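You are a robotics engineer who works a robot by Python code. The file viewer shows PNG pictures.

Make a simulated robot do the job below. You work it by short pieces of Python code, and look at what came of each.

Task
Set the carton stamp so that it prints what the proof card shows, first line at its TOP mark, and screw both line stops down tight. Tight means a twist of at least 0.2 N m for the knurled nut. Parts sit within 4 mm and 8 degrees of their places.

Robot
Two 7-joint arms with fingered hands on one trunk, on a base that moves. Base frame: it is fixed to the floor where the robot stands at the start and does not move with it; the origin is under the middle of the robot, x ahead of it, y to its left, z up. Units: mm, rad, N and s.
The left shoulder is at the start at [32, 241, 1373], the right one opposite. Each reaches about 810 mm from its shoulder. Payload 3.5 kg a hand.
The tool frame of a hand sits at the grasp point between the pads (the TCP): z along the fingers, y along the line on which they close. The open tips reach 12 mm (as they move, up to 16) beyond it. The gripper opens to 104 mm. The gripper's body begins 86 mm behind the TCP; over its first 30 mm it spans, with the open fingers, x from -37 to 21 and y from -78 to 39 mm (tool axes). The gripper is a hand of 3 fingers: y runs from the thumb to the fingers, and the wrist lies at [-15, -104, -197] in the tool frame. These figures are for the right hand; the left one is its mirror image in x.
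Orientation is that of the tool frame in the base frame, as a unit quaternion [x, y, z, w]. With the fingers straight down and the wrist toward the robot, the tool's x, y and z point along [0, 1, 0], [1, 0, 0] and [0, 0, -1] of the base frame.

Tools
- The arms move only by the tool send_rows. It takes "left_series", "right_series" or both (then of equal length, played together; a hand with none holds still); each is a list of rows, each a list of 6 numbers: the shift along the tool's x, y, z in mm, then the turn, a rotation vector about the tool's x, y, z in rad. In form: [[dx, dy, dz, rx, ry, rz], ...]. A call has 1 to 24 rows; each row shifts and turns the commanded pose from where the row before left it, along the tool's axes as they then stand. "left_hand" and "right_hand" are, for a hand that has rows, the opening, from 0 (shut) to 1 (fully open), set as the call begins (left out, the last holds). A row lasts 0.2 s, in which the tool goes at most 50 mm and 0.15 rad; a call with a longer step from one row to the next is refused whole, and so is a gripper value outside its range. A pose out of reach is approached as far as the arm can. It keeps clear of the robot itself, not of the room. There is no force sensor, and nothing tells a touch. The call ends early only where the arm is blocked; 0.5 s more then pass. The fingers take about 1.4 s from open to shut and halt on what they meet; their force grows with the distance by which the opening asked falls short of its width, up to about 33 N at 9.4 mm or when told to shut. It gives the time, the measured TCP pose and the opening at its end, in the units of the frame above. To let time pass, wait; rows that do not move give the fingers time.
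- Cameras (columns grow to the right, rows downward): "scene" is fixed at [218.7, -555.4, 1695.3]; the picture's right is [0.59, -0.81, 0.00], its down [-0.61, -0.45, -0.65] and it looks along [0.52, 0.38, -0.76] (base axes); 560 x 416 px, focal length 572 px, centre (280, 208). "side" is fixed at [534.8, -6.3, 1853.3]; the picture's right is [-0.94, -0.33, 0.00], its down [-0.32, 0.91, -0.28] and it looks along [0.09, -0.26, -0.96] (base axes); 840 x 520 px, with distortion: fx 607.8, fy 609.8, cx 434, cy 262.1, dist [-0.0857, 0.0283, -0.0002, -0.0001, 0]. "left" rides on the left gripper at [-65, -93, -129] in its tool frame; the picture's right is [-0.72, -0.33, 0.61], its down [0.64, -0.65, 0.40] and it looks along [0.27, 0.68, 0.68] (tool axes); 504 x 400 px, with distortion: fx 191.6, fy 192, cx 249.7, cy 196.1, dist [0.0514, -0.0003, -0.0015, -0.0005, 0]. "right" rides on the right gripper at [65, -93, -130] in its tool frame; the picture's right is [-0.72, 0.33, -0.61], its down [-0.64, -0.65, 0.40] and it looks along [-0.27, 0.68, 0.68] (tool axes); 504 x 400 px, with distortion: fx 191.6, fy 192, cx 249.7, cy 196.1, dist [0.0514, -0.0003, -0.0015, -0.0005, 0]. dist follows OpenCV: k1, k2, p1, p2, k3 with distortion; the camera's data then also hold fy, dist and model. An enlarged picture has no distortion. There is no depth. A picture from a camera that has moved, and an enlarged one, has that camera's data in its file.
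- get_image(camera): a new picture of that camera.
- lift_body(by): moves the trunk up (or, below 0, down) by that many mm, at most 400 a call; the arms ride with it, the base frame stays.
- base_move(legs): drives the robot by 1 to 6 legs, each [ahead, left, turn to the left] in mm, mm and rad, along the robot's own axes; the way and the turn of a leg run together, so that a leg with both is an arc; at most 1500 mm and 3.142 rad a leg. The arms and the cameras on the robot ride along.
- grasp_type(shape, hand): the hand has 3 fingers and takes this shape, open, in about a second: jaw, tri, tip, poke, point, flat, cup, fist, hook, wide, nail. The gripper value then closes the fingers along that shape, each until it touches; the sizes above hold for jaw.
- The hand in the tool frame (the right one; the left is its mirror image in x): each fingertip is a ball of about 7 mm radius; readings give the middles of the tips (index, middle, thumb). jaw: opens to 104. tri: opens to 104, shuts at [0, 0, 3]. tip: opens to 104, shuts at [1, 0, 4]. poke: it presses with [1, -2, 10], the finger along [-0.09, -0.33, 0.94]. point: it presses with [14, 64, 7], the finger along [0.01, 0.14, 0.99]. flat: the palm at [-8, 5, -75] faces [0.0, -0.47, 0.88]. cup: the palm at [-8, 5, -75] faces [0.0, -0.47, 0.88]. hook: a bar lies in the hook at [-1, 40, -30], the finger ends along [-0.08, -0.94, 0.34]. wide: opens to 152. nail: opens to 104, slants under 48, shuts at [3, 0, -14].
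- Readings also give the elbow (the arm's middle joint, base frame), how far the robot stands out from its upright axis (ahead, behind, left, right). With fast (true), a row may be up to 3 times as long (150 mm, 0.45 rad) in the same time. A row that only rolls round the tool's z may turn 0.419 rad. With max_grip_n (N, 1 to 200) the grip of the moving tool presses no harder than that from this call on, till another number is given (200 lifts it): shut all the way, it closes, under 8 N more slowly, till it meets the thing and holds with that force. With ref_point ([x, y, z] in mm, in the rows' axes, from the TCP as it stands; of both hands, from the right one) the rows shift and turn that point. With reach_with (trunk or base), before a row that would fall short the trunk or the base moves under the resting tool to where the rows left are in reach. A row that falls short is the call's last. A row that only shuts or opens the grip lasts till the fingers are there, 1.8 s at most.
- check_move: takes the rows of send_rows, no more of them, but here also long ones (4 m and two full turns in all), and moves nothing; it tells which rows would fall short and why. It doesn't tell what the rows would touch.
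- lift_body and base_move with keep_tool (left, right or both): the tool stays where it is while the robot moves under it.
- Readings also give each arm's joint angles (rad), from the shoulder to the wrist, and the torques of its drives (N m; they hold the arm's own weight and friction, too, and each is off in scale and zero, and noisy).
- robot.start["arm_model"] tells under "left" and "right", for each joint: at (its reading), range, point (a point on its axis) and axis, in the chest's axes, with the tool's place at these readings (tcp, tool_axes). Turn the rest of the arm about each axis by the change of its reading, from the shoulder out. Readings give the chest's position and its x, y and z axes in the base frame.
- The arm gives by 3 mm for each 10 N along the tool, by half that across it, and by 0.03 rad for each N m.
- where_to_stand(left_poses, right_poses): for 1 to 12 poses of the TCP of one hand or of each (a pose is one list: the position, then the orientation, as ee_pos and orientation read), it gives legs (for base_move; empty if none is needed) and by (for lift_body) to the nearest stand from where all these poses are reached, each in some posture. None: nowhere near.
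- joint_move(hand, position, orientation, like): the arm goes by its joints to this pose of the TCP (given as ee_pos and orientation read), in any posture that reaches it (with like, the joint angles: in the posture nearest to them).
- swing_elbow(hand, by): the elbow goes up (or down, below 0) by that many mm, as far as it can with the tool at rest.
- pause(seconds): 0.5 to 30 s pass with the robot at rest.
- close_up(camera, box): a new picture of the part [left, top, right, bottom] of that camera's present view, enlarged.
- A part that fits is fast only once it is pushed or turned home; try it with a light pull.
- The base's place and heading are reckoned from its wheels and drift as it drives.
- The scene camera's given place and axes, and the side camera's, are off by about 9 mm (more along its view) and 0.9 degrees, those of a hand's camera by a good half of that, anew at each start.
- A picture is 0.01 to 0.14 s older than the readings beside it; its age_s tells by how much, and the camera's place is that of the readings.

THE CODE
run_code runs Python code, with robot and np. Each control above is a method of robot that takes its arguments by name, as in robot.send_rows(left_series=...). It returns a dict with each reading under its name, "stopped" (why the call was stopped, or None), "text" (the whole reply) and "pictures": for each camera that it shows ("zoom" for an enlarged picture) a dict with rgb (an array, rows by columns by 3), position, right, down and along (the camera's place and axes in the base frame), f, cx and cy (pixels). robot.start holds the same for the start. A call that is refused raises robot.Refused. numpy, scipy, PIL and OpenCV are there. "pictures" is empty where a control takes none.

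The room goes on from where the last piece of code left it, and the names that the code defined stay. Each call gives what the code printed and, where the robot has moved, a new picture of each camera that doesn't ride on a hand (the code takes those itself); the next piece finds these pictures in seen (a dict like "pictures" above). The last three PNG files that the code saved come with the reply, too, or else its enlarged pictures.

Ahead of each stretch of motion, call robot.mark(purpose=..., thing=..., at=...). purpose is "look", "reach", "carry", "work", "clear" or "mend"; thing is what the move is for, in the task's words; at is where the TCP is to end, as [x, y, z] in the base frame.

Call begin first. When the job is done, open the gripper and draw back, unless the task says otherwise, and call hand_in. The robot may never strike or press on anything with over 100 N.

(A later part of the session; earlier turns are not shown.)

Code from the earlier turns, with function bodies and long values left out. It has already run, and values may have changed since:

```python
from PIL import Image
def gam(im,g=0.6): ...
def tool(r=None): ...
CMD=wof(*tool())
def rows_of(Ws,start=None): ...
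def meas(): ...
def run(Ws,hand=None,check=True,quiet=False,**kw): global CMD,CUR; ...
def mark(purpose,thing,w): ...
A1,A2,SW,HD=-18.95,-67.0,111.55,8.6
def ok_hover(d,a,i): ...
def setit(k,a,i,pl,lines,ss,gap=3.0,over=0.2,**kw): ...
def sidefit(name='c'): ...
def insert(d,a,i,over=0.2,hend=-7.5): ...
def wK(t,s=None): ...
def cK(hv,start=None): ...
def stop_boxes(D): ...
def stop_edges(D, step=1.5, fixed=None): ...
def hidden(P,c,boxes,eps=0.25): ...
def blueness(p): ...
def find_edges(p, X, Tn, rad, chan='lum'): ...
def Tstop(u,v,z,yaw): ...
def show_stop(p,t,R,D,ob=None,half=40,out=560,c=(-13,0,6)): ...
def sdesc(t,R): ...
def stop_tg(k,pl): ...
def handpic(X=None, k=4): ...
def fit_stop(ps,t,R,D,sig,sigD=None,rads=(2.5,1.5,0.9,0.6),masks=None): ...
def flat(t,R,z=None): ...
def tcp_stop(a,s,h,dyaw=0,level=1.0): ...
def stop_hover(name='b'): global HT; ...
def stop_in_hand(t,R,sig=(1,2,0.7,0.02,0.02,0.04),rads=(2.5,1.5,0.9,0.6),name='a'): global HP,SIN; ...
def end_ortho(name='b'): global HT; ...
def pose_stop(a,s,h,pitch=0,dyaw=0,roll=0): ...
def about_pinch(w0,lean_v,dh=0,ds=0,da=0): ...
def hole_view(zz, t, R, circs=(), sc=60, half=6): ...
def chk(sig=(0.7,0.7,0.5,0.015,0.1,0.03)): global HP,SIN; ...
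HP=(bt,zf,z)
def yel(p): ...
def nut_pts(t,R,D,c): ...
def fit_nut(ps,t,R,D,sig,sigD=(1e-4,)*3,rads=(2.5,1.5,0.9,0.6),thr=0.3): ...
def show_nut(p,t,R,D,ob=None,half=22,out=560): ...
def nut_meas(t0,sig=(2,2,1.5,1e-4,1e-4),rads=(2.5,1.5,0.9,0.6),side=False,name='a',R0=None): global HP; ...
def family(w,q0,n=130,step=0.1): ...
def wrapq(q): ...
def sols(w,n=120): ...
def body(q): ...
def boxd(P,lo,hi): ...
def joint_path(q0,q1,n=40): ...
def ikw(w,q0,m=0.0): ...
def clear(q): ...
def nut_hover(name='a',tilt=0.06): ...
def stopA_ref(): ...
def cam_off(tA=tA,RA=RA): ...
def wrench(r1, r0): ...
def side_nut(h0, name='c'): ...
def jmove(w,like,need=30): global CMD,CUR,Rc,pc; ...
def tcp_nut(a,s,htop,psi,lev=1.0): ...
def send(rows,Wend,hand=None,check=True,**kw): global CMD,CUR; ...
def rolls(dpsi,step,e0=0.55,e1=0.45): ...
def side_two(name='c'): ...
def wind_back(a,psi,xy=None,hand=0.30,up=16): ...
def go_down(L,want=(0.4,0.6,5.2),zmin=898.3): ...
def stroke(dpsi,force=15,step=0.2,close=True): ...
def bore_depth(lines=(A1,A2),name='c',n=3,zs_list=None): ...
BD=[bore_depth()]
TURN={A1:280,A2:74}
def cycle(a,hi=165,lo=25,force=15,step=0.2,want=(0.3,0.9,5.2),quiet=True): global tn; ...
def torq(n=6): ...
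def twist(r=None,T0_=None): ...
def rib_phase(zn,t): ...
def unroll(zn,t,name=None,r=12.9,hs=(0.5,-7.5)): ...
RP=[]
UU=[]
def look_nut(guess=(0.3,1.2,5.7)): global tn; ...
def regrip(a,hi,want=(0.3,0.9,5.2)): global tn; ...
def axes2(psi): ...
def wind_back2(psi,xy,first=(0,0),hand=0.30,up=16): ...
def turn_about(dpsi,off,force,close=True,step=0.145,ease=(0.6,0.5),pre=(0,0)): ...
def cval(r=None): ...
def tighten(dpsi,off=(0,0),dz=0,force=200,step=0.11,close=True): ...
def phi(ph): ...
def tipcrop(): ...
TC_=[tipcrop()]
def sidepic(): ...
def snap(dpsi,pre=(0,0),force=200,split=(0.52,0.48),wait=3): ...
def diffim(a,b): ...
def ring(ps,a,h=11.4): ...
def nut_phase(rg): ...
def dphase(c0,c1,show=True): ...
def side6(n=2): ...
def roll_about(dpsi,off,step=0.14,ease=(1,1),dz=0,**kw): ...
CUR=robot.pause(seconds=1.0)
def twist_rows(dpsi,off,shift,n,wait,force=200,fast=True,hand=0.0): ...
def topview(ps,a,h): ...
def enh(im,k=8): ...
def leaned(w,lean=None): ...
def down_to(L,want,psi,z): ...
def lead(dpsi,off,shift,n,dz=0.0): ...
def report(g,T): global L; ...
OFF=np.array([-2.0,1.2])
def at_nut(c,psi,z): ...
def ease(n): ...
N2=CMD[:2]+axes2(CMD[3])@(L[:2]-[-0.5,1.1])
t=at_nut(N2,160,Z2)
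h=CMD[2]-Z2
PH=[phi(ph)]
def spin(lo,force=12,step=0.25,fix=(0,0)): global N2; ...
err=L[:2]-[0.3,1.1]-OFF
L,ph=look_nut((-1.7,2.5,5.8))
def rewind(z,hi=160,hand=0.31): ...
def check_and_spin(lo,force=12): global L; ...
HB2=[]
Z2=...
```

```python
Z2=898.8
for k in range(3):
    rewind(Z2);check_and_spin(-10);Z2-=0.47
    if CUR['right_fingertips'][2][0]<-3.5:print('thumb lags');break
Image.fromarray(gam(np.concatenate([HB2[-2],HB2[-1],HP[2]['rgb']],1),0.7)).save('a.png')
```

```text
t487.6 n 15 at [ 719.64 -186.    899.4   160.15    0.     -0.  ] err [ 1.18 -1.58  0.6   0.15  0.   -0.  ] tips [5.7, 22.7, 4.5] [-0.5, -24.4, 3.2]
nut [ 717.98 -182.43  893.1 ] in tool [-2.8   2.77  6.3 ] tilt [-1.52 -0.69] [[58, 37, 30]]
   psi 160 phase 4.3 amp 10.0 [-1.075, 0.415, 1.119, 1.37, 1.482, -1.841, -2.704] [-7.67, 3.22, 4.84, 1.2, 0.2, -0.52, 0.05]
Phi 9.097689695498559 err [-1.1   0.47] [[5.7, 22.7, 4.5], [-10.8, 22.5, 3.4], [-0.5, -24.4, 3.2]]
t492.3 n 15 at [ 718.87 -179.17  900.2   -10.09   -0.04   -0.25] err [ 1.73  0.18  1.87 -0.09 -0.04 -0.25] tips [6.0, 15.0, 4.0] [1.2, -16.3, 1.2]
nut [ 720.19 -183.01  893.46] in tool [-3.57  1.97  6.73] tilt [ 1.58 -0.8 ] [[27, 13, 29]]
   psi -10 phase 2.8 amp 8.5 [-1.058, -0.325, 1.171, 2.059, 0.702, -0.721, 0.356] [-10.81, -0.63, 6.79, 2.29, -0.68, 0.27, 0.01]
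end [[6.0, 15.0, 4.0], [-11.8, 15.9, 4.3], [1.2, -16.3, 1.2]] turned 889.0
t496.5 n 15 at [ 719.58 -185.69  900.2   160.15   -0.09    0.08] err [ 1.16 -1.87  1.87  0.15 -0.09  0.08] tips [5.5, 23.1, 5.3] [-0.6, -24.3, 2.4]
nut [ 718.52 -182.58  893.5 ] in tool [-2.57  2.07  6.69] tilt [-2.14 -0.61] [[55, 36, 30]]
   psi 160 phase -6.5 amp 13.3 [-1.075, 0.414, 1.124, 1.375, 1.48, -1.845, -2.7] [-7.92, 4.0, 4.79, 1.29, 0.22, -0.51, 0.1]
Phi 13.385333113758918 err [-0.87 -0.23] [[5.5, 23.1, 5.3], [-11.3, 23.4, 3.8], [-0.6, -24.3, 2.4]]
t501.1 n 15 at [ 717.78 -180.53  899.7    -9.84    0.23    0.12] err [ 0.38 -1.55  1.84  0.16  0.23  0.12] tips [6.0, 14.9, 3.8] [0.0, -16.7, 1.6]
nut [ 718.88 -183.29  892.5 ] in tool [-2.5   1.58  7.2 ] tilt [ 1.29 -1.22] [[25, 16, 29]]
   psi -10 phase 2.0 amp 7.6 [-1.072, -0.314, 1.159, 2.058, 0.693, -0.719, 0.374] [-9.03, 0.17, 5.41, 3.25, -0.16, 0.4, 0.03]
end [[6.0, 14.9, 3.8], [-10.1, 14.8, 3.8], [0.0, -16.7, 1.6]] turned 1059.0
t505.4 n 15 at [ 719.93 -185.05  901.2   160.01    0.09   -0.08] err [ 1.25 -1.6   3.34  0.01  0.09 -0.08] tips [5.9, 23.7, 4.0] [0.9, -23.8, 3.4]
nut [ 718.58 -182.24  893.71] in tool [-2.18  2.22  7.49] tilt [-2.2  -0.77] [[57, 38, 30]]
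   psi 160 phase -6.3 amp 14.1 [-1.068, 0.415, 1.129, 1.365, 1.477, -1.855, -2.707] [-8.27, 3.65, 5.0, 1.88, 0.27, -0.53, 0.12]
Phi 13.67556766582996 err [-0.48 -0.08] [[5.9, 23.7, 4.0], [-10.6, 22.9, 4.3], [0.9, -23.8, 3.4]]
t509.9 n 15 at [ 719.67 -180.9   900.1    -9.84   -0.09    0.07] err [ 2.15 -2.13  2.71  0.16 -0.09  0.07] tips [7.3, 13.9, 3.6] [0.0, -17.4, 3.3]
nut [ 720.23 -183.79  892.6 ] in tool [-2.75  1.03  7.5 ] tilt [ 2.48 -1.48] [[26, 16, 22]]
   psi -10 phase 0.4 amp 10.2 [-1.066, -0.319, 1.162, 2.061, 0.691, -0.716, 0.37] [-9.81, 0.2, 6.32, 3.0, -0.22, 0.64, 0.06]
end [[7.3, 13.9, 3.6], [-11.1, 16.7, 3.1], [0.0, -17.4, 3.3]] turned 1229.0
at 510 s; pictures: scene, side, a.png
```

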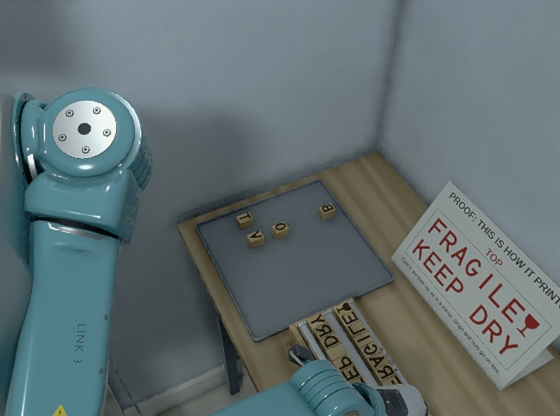

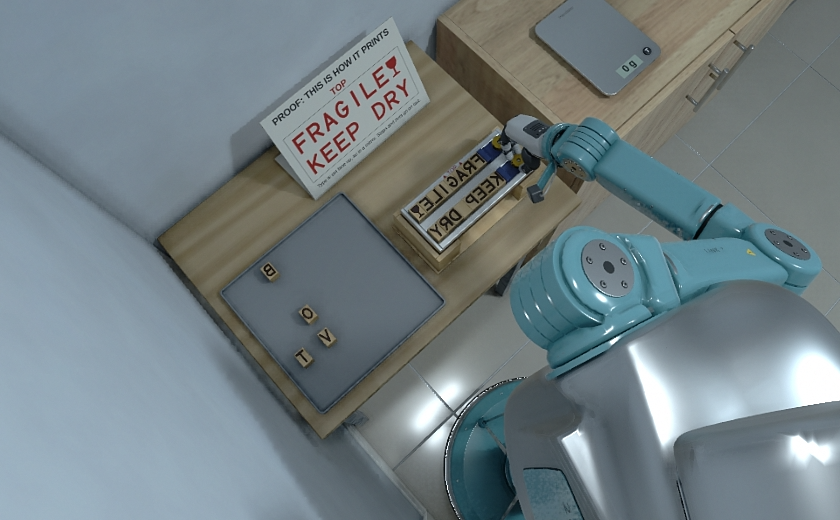

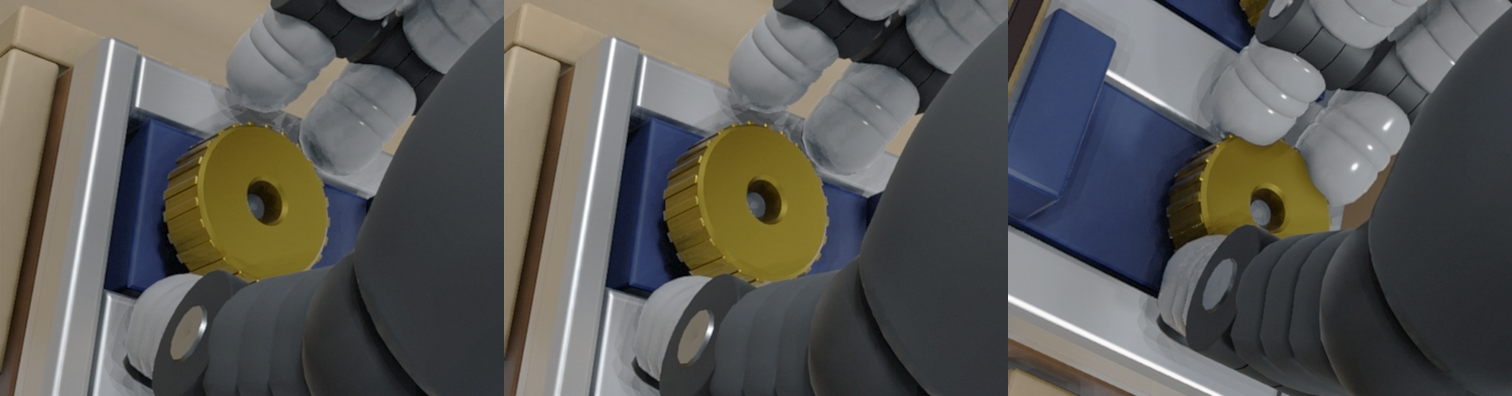

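```python
Z2=895.4
rewind(Z2);check_and_spin(28)
print('Phi',phi(RP[-1][1]),'if free',(PH[-1]+132)%15)
BD.append(bore_depth(lines=(A2,)))
Image.fromarray(gam(np.concatenate([HB2[-1],HP[2]['rgb']],1),0.7)).save('a.png')
```

```text
t514.3 n 15 at [ 719.81 -185.68  898.3   160.05    0.14    0.33] err [ 1.01 -2.44  2.9   0.05  0.14  0.33] tips [6.7, 22.8, 3.9] [0.4, -23.4, 2.6]
nut [ 719.04 -182.22  891.79] in tool [-3.03  1.91  6.49] tilt [-1.42 -1.14] [[57, 36, 29]]
   psi 160 phase -6.9 amp 13.2 [-1.072, 0.417, 1.119, 1.368, 1.478, -1.843, -2.702] [-8.25, 3.26, 4.84, 1.74, 0.23, -0.47, 0.13]
Phi 13.036166721789527 err [-1.33 -0.39] [[6.7, 22.8, 3.9], [-10.7, 22.9, 4.4], [0.4, -23.4, 2.6]]
t519.0 n 13 at [ 716.83 -181.94  897.8    28.19    0.08   -0.14] err [ 0.06 -2.75  2.77  0.19  0.08 -0.14] tips [5.9, 16.3, 4.0] [0.9, -16.2, 3.3]
nut [ 719.78 -182.96  891.1 ] in tool [-2.32  2.12  6.7 ] tilt [1.24 0.64] [[36, 17, 28]]
   psi 28 phase 5.1 amp 7.5 [-1.15, -0.195, 1.18, 1.803, 1.593, -0.737, -0.859] [-10.11, 1.5, 5.99, 2.19, 0.3, 0.74, 0.03]
end [[5.9, 16.3, 4.0], [-10.9, 16.2, 4.4], [0.9, -16.2, 3.3]] turned 1361.0
Phi 6.955036871496148 if free 10.036166721789527
line -67.0 stud edge 1.00 rims -3.58 3.23  -> height index 2.24 [[44, 7, 29]]
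at 519 s; pictures: scene, side, c.png, a.png
```

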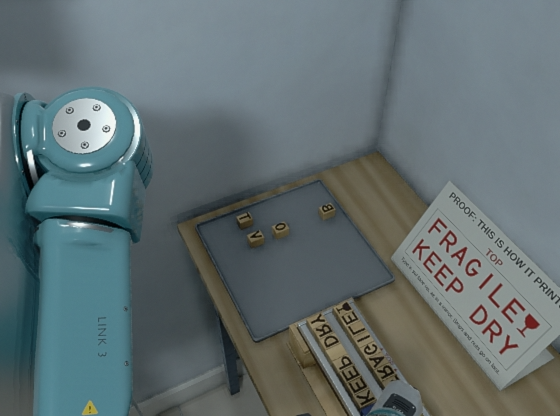

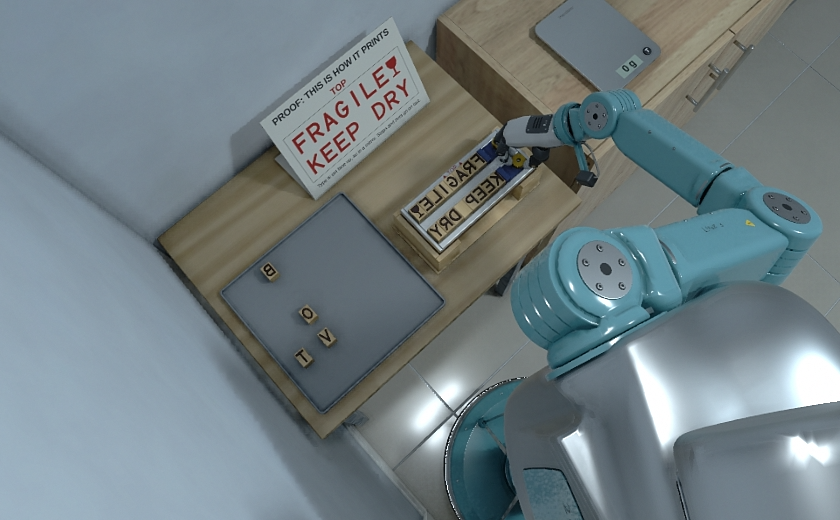

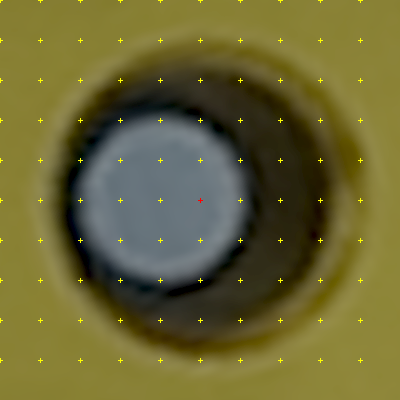

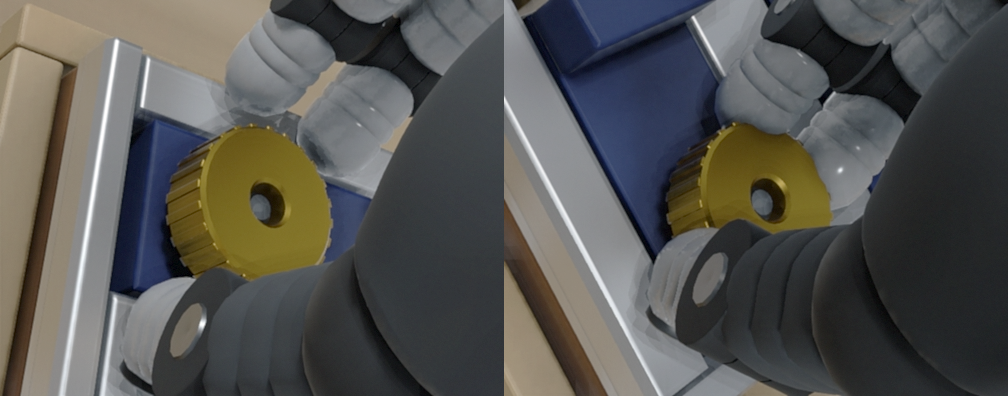

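```python
def carry_on(lo,step=0.2):
    hi=CMD[3];z=CMD[2];n=int(np.ceil(np.radians(hi-lo)/step))+1
    Ws=[at_nut(N2,hi+(lo-hi)*f,z) for f in ease(n)];ph0=RP[-1][1]
    send(rows_of(Ws),Ws[-1],fast=True);TURN[A2]+=hi-lo
    global L
    L,ph=look_nut((-2.5,2.2,6.5));print('rib shift in the hand %.1f (locked: %.1f)'%((ph-ph0+7.5)%15-7.5,(lo-hi+7.5)%15-7.5),CUR['right_fingertips'],'turned',TURN[A2])
carry_on(-9.5)
Image.fromarray(gam(np.concatenate(UU[-2:]),0.6)).save('a.png');Image.fromarray(gam(HP[2]['rgb'],0.7)).save('b.png')
```

```text
t520.5 n 5 at [ 719.48 -180.55  899.     -9.32   -0.04   -0.25] err [ 1.57 -2.33  3.97  0.18 -0.04 -0.25] tips [7.2, 14.6, 3.4] [-0.3, -17.0, 2.9]
nut [ 721.41 -183.64  891.8 ] in tool [-2.77  2.4   7.19] tilt [ 0.57 -0.78] [[33, 16, 30]]
   psi -10 phase 1.3 amp 9.1 [-1.084, -0.305, 1.143, 2.044, 0.705, -0.695, 0.37] [-9.23, 0.18, 6.41, 2.24, -0.41, 0.56, 0.09]
rib shift in the hand -3.9 (locked: -7.5) [[7.2, 14.6, 3.4], [-11.2, 15.5, 3.9], [-0.3, -17.0, 2.9]] turned 1398.5
at 521 s; pictures: scene, side, a.png, b.png
```

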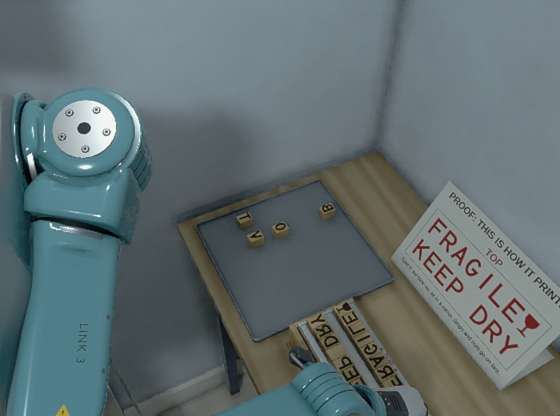

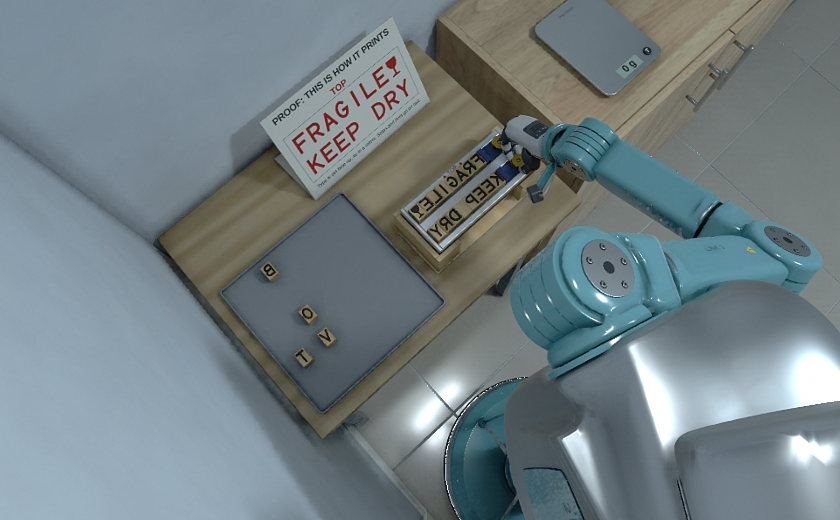

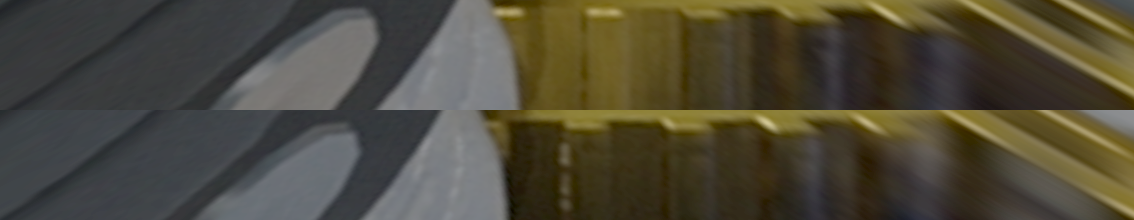

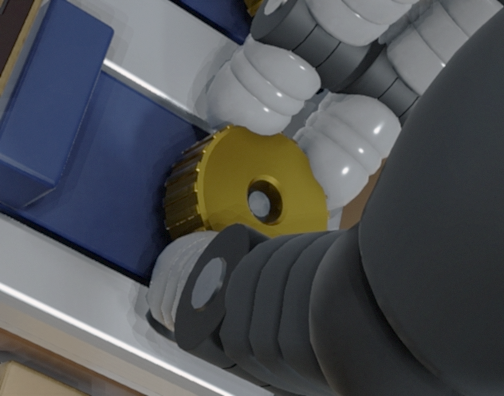

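```python
Z2=893.9
rewind(Z2,hi=142);check_and_spin(142-52.5)
print('rib shift in the hand %.1f'%((RP[-1][1]-RP[-2][1]+7.5)%15-7.5))
Image.fromarray(gam(np.concatenate(UU[-2:]),0.6)).save('a.png');Image.fromarray(gam(np.concatenate([HB2[-1],HP[2]['rgb']],1),0.7)).save('b.png')
```

```text
t524.5 n 14 at [ 719.42 -186.45  896.2   142.05    0.01    0.16] err [ 0.94 -3.75  2.3   0.05  0.01  0.16] tips [6.3, 23.3, 4.4] [0.5, -23.5, 2.4]
nut [ 718.2  -181.92  890.79] in tool [-2.83  3.76  5.4 ] tilt [-1.46 -1.  ] [[63, 38, 29]]
   psi 142 phase 6.2 amp 11.4 [-1.049, 0.374, 1.18, 1.297, 1.569, -1.799, -2.517] [-8.24, 3.65, 4.58, 1.81, 0.28, -0.35, 0.13]
Phi 14.137052004786455 err [-1.13  1.46] [[6.3, 23.3, 4.4], [-11.6, 22.9, 3.7], [0.5, -23.5, 2.4]]
t526.7 n 7 at [ 716.81 -183.42  895.9    89.46   -0.08   -0.14] err [ 0.28 -2.74  2.15 -0.04 -0.08 -0.14] tips [6.3, 14.4, 3.5] [0.6, -17.1, 3.5]
nut [ 719.3  -181.22  889.61] in tool [-2.46  2.2   6.3 ] tilt [0.78 1.37] [[38, 26, 30]]
   psi 90 phase 2.9 amp 2.0 [-0.977, 0.112, 1.388, 1.386, 1.686, -1.553, -1.871] [-8.29, 3.56, 4.77, 2.78, 0.63, -0.06, 0.19]
end [[6.3, 14.4, 3.5], [-11.6, 14.7, 3.9], [0.6, -17.1, 3.5]] turned 1451.0
rib shift in the hand -3.3
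at 527 s; pictures: scene, side, a.png, b.png
```

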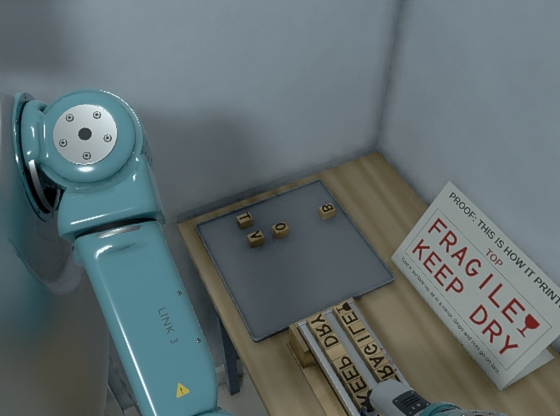

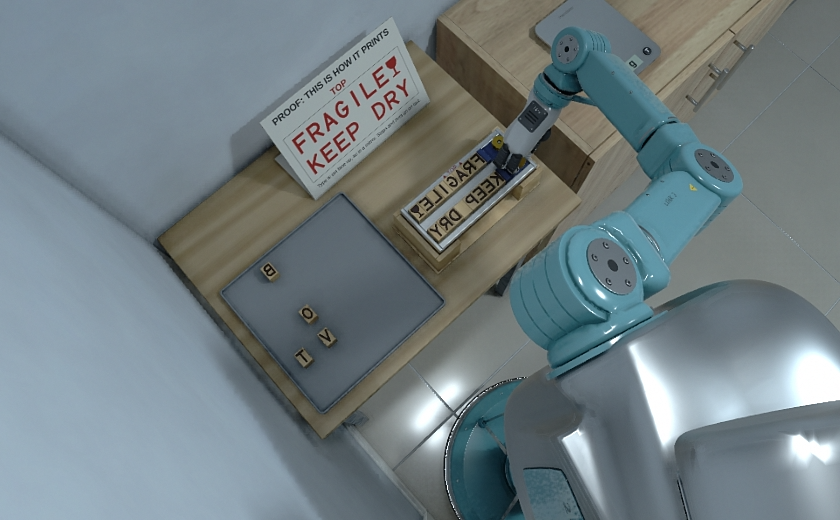

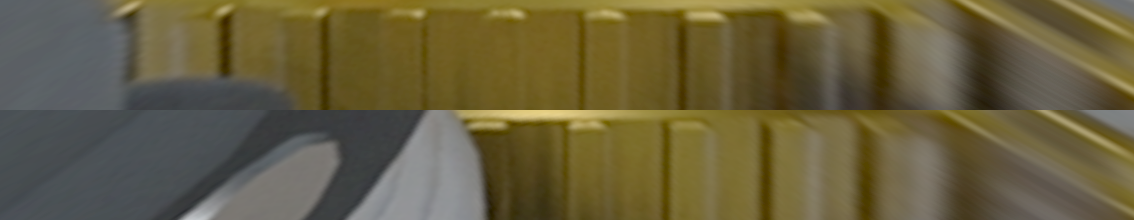

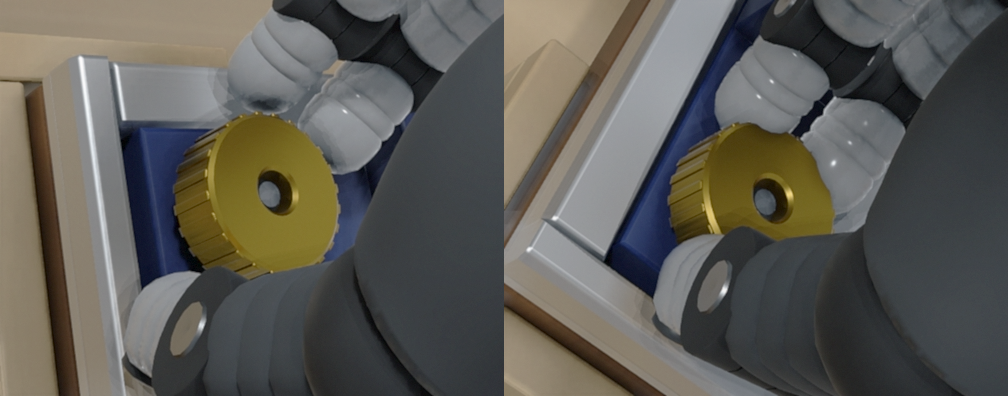

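```python
carry_on(CMD[3]-37.5);print('c',cval())
BD.append(bore_depth(lines=(A2,)))
Image.fromarray(gam(np.concatenate(UU[-3:]),0.6)).save('a.png');Image.fromarray(gam(HP[2]['rgb'],0.7)).save('b.png')
```

```text
t528.0 n 5 at [ 717.81 -181.88  896.8    51.78    0.34   -0.03] err [ 1.59 -2.67  3.05 -0.22  0.34 -0.03] tips [6.3, 14.4, 3.5] [0.6, -17.1, 3.5]
nut [ 720.79 -181.87  891.15] in tool [-2.36  1.87  5.63] tilt [-0.51  0.3 ] [[39, 21, 29]]
   psi 52 phase 1.4 amp 5.8 [-0.92, -0.122, 1.464, 1.621, 1.593, -1.236, -1.319] [-8.35, 2.9, 5.69, 4.13, 1.22, 0.31, 0.19]
rib shift in the hand -1.4 (locked: -7.5) [[6.3, 14.4, 3.5], [-11.6, 14.7, 3.9], [0.6, -17.1, 3.5]] turned 1488.5
c 0.24642
line -67.0 stud edge 1.16 rims -3.60 3.25  -> height index 2.56 [[34, 7, 28]]
at 528 s; pictures: scene, side, c.png, a.png, b.png
```

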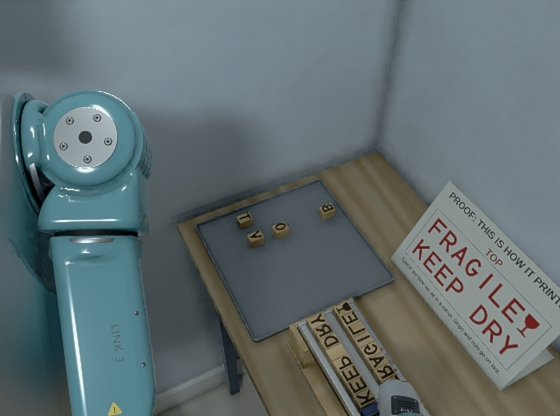

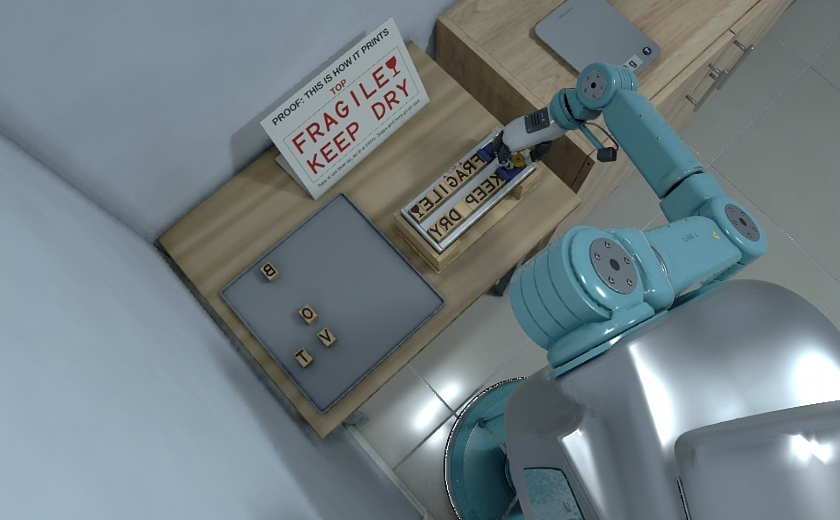

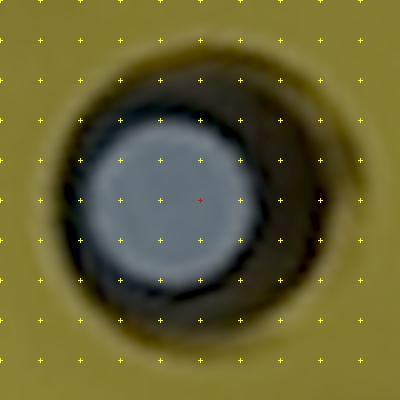

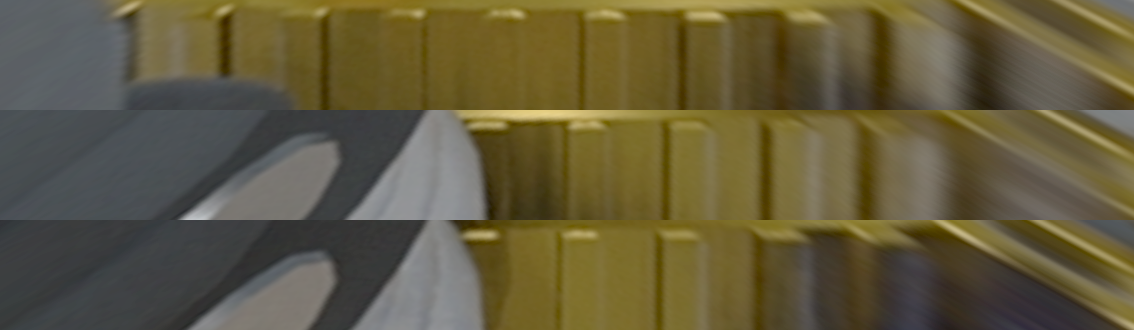

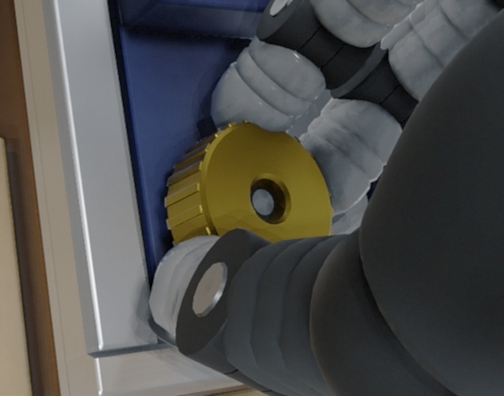

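```python
w=CMD.copy();w[2]-=0.6
send(list(rows_of([w]))+[[0]*6]*3,w,hand=0.0,check=False,max_grip_n=22)
L,ph=look_nut((-2.4,2.2,5.6));print('Phi',phi(ph),CUR['right_fingertips'],CUR['right_grip_width']);Tcl=np.array(CUR['right_joint torques']);TC_.append(tipcrop())
lead(-22.5,(-2.0,1.0),(-4.0,0),3,dz=-0.3);TURN[A2]+=22.5
report((-2.3,2.3,5.5),Tcl);print('rib shift in the hand %.1f'%((RP[-1][1]-RP[-2][1]+7.5)%15-7.5))
Image.fromarray(gam(np.concatenate(UU[-2:]),0.6)).save('b.png')
```

```text
t528.8 n 4 at [ 717.68 -182.06  896.6    52.04    0.33   -0.14] err [ 1.46 -2.85  3.45  0.04  0.33 -0.14] tips [6.3, 14.4, 3.5] [0.2, -16.0, 3.5]
nut [ 720.48 -181.94  891.39] in tool [-2.17  1.82  5.19] tilt [0.4  0.55] [[37, 21, 30]]
   psi 52 phase 1.8 amp 7.6 [-0.918, -0.122, 1.466, 1.62, 1.595, -1.236, -1.325] [-9.58, 3.33, 5.17, 3.51, 1.0, 0.16, 0.09]
Phi 9.721911538958771 [[6.3, 14.4, 3.5], [-10.7, 14.0, 2.9], [0.2, -16.0, 3.5]] 17.2
t529.8 n 3 at [ 719.01 -181.58  895.4    29.48    0.23   -0.43] err [ 0.48  0.3   2.55 -0.02  0.23 -0.43] tips [6.3, 14.4, 3.5] [0.2, -16.0, 3.5]
nut [ 721.72 -182.08  889.71] in tool [-1.82  2.12  5.68] tilt [ 1.04 -0.14] [[39, 20, 29]]
   psi 30 phase 1.2 amp 4.3 [-0.878, -0.243, 1.478, 1.772, 1.419, -1.044, -0.923] [-9.53, 2.9, 7.11, 3.38, 0.09, 1.7, -0.05]
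Phi 1.7 [[6.3, 14.4, 3.5], [-10.7, 14.0, 2.9], [0.2, -16.0, 3.5]] wrench [-5.36  2.83  1.63  0.01 -0.02  0.06] twist about the nut 0.06
rib shift in the hand -0.5
at 530 s; pictures: scene, side, a.png, b.png
```

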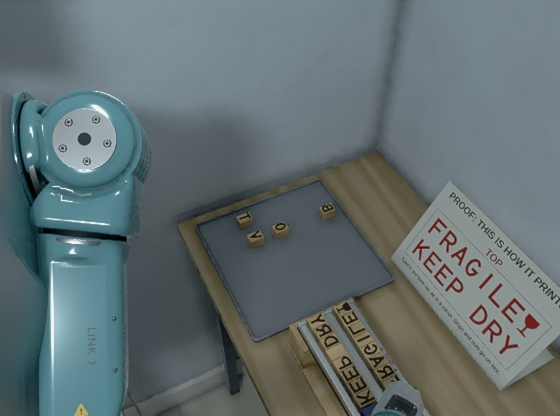

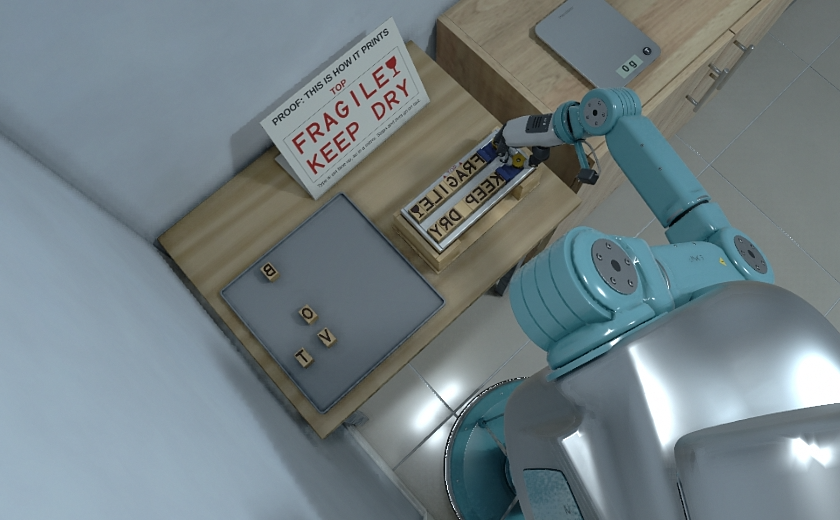

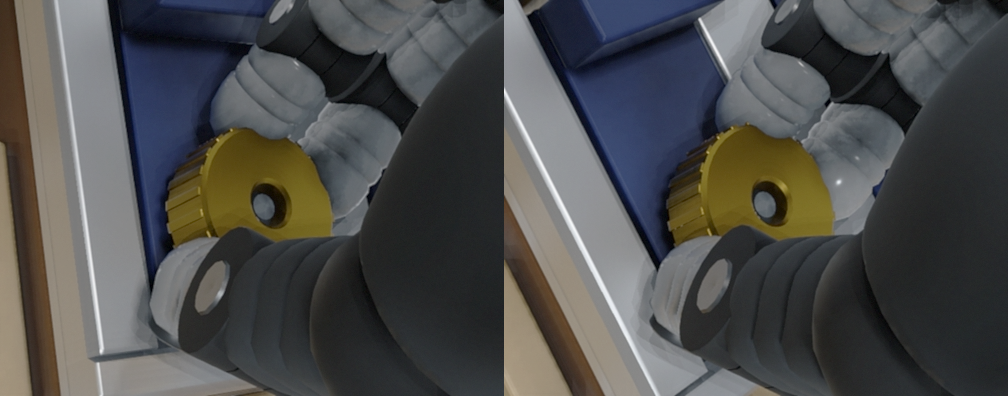

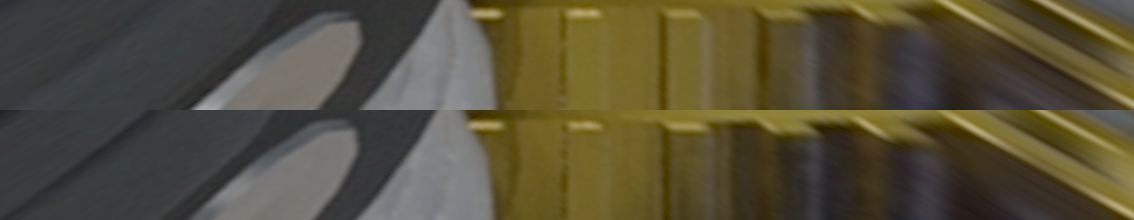

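```python
BD.append(bore_depth(lines=(A2,),name=None))
def quick(dpsi,about,fr,dz=0.0):
    w=CMD.copy();c=w[:2]+axes2(w[3])@np.array(about);Ws=[]
    for f in fr:
        x=w.copy();x[3]+=dpsi*f;x[:2]=c-axes2(x[3])@np.array(about);x[2]+=dz*f;Ws.append(x)
    send(rows_of(Ws),Ws[-1],fast=True)
quick(-37.5,(2.0,1.0),(0.3,0.66,1.0),dz=-0.4);TURN[A2]+=37.5
report((-2.3,2.3,5.5),Tcl);print('rib shift in the hand %.1f'%((RP[-1][1]-RP[-2][1]+7.5)%15-7.5))
Image.fromarray(gam(np.concatenate(UU[-2:]),0.6)).save('b.png')
```

```text
line -67.0 stud edge 1.16 rims -3.60 3.23  -> height index 2.59 [[40, 8, 29]]
t531.4 n 3 at [ 717.44 -179.02  895.2    -7.79   -0.26   -0.38] err [ 0.29  2.47  2.75  0.21 -0.26 -0.38] tips [5.9, 14.3, 3.2] [-4.9, -15.7, 2.5]
nut [ 719.47 -183.02  889.68] in tool [-3.73  2.54  5.5 ] tilt [ 0.75 -0.88] [[39, 26, 30]]
   psi -8 phase 2.2 amp 12.7 [-1.084, -0.311, 1.141, 2.032, 0.742, -0.67, 0.311] [-11.49, -0.41, 7.34, 1.68, -0.79, 0.56, 0.14]
Phi 10.0 [[5.9, 14.3, 3.2], [-11.1, 16.1, 3.8], [-4.9, -15.7, 2.5]] wrench [-6.04  2.1  -1.22 -0.02 -0.03  0.31] twist about the nut 0.31
rib shift in the hand 1.0
at 531 s; pictures: scene, side, a.png, b.png
```

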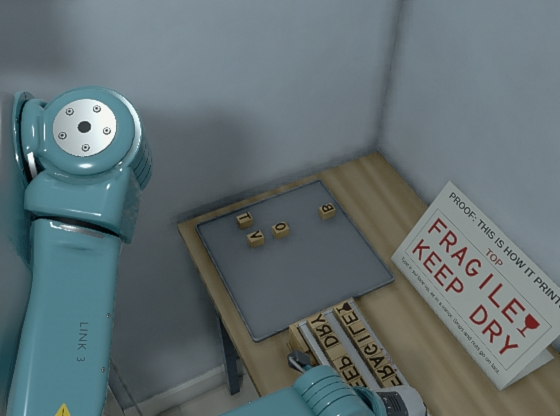

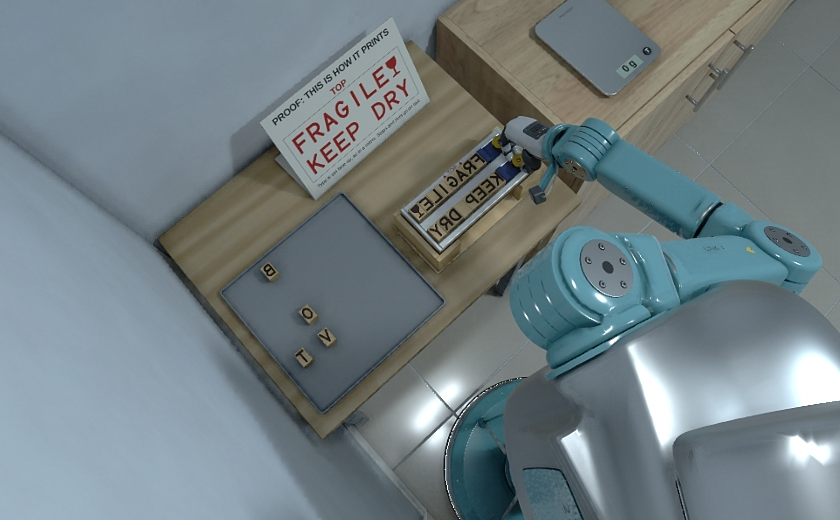

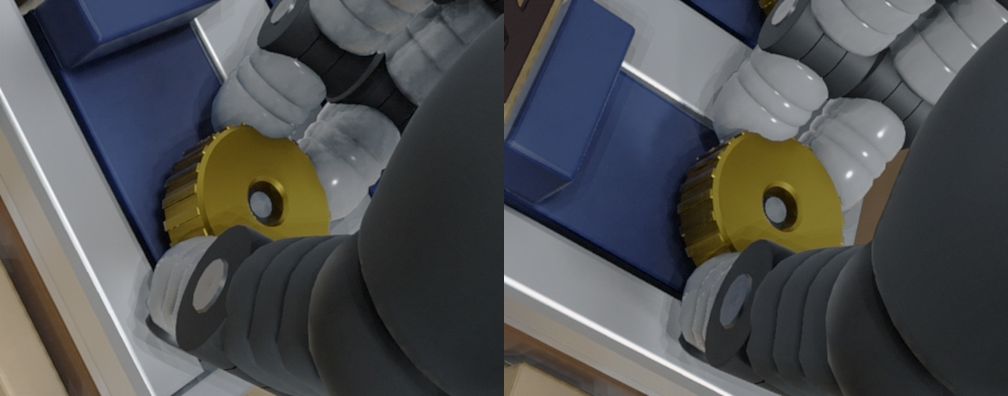

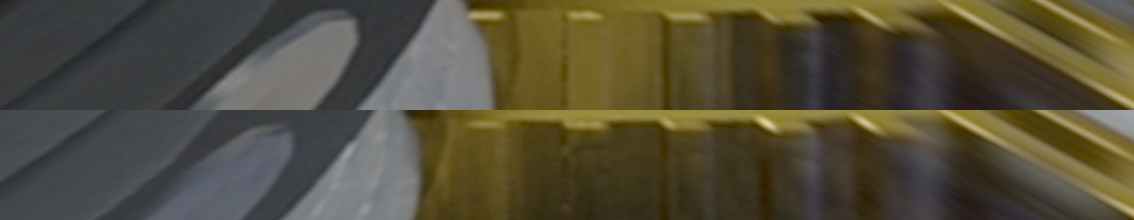

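```python
Tfree=np.array([-9.86,-0.02,5.81,2.84,-0.27,0.39,0.053]);print(twist(T0_=Tfree))
w=CMD.copy();c=w[:2]+axes2(w[3])@np.array([2.0,1.0]);Ws=[]
for f in (0.55,1.0):
    x=w.copy();x[3]+=-20*f;x[:2]=c-axes2(x[3])@np.array([2.0+2.0*f,1.0]);x[2]-=0.3*f;Ws.append(x)
send(rows_of(Ws),Ws[-1],fast=True)
report((-3.5,2.5,5.5),Tfree);print('rib shift in the hand %.1f'%((RP[-1][1]-RP[-2][1]+7.5)%15-7.5))
Th=np.array(CUR['right_joint torques']);qh=np.array(CUR['right_joint angles']);Lh=L.copy();yawh=meas()[3]
```

```text
(array([-3.46,  1.25, -0.93, -0.  ,  0.  ,  0.24]), array([0.46, 1.41, 1.14, 0.05, 0.05, 0.05]))
t532.6 n 2 at [ 722.26 -178.52  896.5   -27.13   -0.57   -0.41] err [ 6.61  4.19  4.35  0.87 -0.57 -0.41] tips [5.4, 10.3, 1.9] [10.2, -5.6, -1.2]
nut [ 722.13 -182.92  890.87] in tool [-4.03  1.86  5.6 ] tilt [0.69 0.11] [[15, 0, 5]]
   psi -28 phase -7.4 amp 4.9 [-1.049, -0.297, 1.1, 2.121, 0.36, -0.86, 0.892] [-13.79, -4.8, 6.58, -1.6, -1.41, -2.38, -0.35]
Phi 4.7 [[5.4, 10.3, 1.9], [-10.7, 15.1, 4.1], [10.2, -5.6, -1.2]] wrench [-11.    -3.51   0.31  -0.    -0.01   0.07] twist about the nut 0.05
rib shift in the hand 5.4
at 533 s; pictures: scene, side, a.png
```

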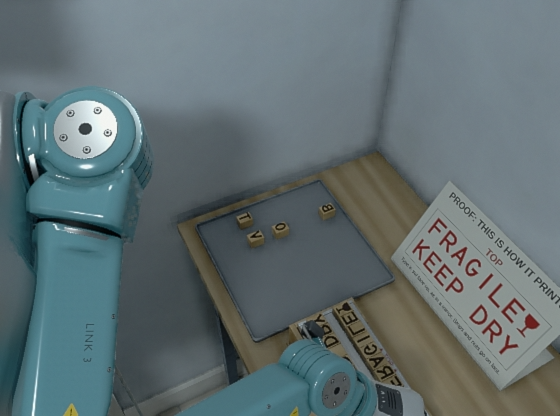

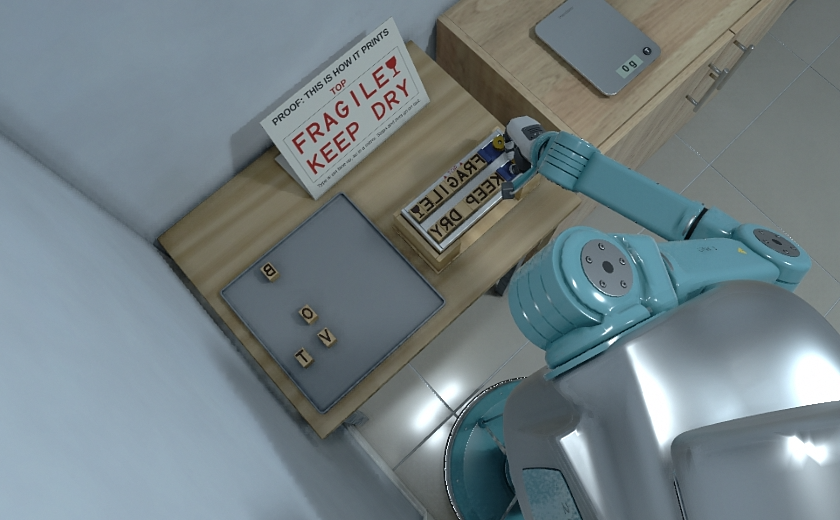

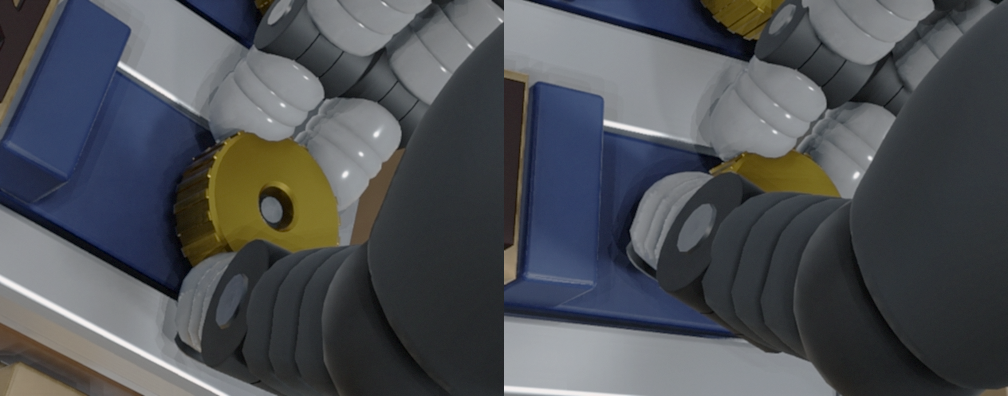

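```python
c0=CMD.copy();w1=c0+[5.5,6.5,1.5,0,0,0];w2=w1+[0.3,0.3,8,0,0,0];w3=w1+[-1,-1,17,4,0,0]
mark('mend','knurled nut of line 2',[N2[0],N2[1],893])
run([w1,w2,w3])
w=at_nut(N2,31,910.5);c0=CMD.copy();send(rows_of([c0+(w-c0)*f for f in ease(5)]),w,hand=0.31,fast=True)
print(CUR['right_fingertips'])
L,ph=look_nut((-2.5,2.3,23));print('Phi',phi(ph));Tup=np.array(CUR['right_joint torques'])
print(bore_depth(lines=(A2,),name=None))
Image.fromarray(gam(HP[2]['rgb'],0.7)).resize((1008,800),Image.BICUBIC).save('b.png')
```

```text
t533.7 n 3 at [ 721.96 -179.24  912.8   -24.13   -0.08    0.08] err [ 1.81 -2.03  2.15 -0.13 -0.08  0.08] w 7.2 [5.9, 10.3, 2.0] [7.9, 2.4, -1.9]
t535.3 n 5 at [ 717.62 -181.3   912.9    30.94   -0.25   -0.05] err [ 1.14 -2.9   2.4  -0.06 -0.25 -0.05] tips [6.1, 23.4, 4.2] [-0.1, -24.2, 2.7]
[[6.1, 23.4, 4.2], [-10.9, 22.7, 3.8], [-0.1, -24.2, 2.7]]
nut [ 719.64 -182.73  889.22] in tool [-2.23  0.9  23.69] tilt [1.3  0.58] [[56, 29, 30]]
   psi 31 phase 7.1 amp 11.4 [-1.162, -0.197, 1.216, 1.82, 1.628, -0.792, -0.901] [-9.78, 1.02, 5.78, 2.25, 0.47, 0.25, 0.09]
Phi 6.121609355299647
line -67.0 stud edge 1.20 rims -3.55 3.30  -> height index 2.53 [[51, 3, 30]]
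[2.53]
at 535 s; pictures: scene, side, b.png
```

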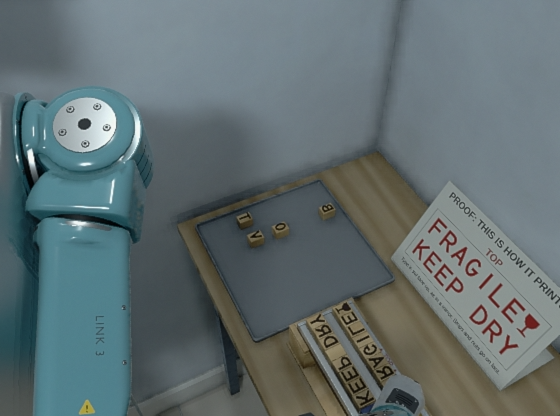

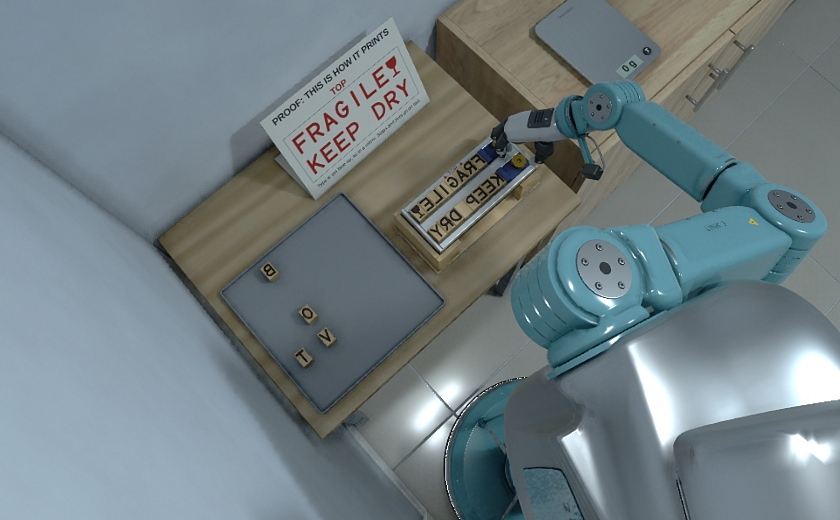

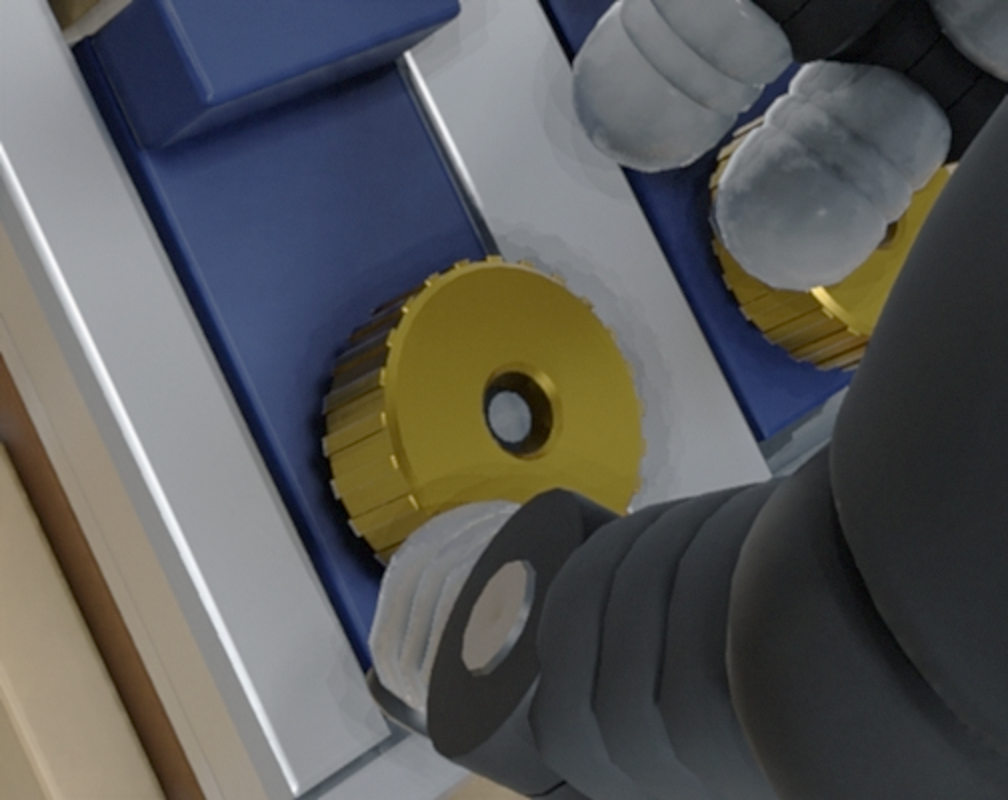

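```python
LEAN=0
down_to(L,(-2.4,2.0),37,CMD[2]-(L[2]-5.2))
L,ph=look_nut((-2.0,2.2,5.2));print('Phi',phi(ph),twist(T0_=Tup)[0])
if abs(L[0]+2)>2 or abs(L[1]-2.3)>2 or L[2]>6.6:raise RuntimeError('look first')
w=CMD.copy();w[:2]+=axes2(w[3])@((L[:2]-[-1.8,2.3])*0.6)
mark('work','knurled nut of line 2',w)
send(list(rows_of([w]))+[[0]*6]*6,w,hand=0.0,check=False,max_grip_n=22)
L,ph=look_nut((-2.2,2.3,5.3));print('Phi',phi(ph),CUR['right_fingertips'],CUR['right_grip_width'],twist(T0_=Tup)[0]);Tcl=np.array(CUR['right_joint torques']);TC_.append(tipcrop())
lead(-19,(-2.0,1.0),(-4.5,0),3,dz=-0.4)
report((-2.4,2.5,5.3),Tcl);print('rib shift in the hand %.1f'%((RP[-1][1]-RP[-2][1]+7.5)%15-7.5))
```

```text
shift [ -1.02  -0.72 -18.49   6.     0.     0.  ]
t536.4 n 4 at [ 717.37 -182.11  896.1    36.87   -0.16   -0.2 ] err [ 1.91 -2.99  4.09 -0.13 -0.16 -0.2 ] w 31.7 [6.1, 23.4, 4.2] [-0.1, -24.2, 2.7]
nut [ 719.87 -182.99  890.6 ] in tool [-2.21  1.45  5.51] tilt [ 0.73 -0.14] [[64, 31, 29]]
   psi 37 phase -2.5 amp 11.2 [-1.164, -0.148, 1.168, 1.733, 1.733, -0.798, -1.084] [-8.78, 0.8, 4.25, 1.03, 0.14, 0.03, -0.04]
Phi 5.658215584120306 [-0.93  0.17  6.49 -0.01  0.01 -0.05]
t538.1 n 7 at [ 717.37 -182.11  895.9    36.87   -0.16   -0.2 ] err [ 2.17 -2.48  3.89 -0.13 -0.16 -0.2 ] tips [6.3, 13.6, 3.4] [1.2, -16.9, 3.2]
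nut [ 719.91 -183.04  890.46] in tool [-2.28  1.45  5.44] tilt [0.96 0.22] [[41, 18, 29]]
   psi 37 phase -1.9 amp 10.3 [-1.164, -0.148, 1.168, 1.733, 1.733, -0.796, -1.082] [-9.34, -0.11, 4.39, 1.38, 0.1, 0.11, -0.05]
Phi 6.223781466506395 [[6.3, 13.6, 3.4], [-11.6, 14.0, 3.9], [1.2, -16.9, 3.2]] 15.8 [-0.05 -0.9   4.14 -0.01 -0.   -0.11]
t539.4 n 3 at [ 716.19 -181.37  896.4    18.62   -0.13   -0.32] err [-0.83  1.94  4.79  0.62 -0.13 -0.32] tips [5.9, 12.9, 4.4] [-3.5, -17.4, 3.0]
nut [ 718.64 -184.1   890.76] in tool [-3.4   1.43  5.63] tilt [ 1.39 -0.42] [[38, 23, 30]]
   psi 18 phase -6.0 amp 9.1 [-1.171, -0.222, 1.127, 1.862, 1.442, -0.62, -0.588] [-12.22, -0.84, 8.2, -1.66, -0.95, 1.46, -0.11]
Phi 5.4 [[5.9, 12.9, 4.4], [-9.8, 15.1, 4.6], [-3.5, -17.4, 3.0]] wrench [-9.35  1.    0.15 -0.    0.    0.35] twist about the nut 0.35
rib shift in the hand -4.0
at 539 s; pictures: scene, side, a.png
```

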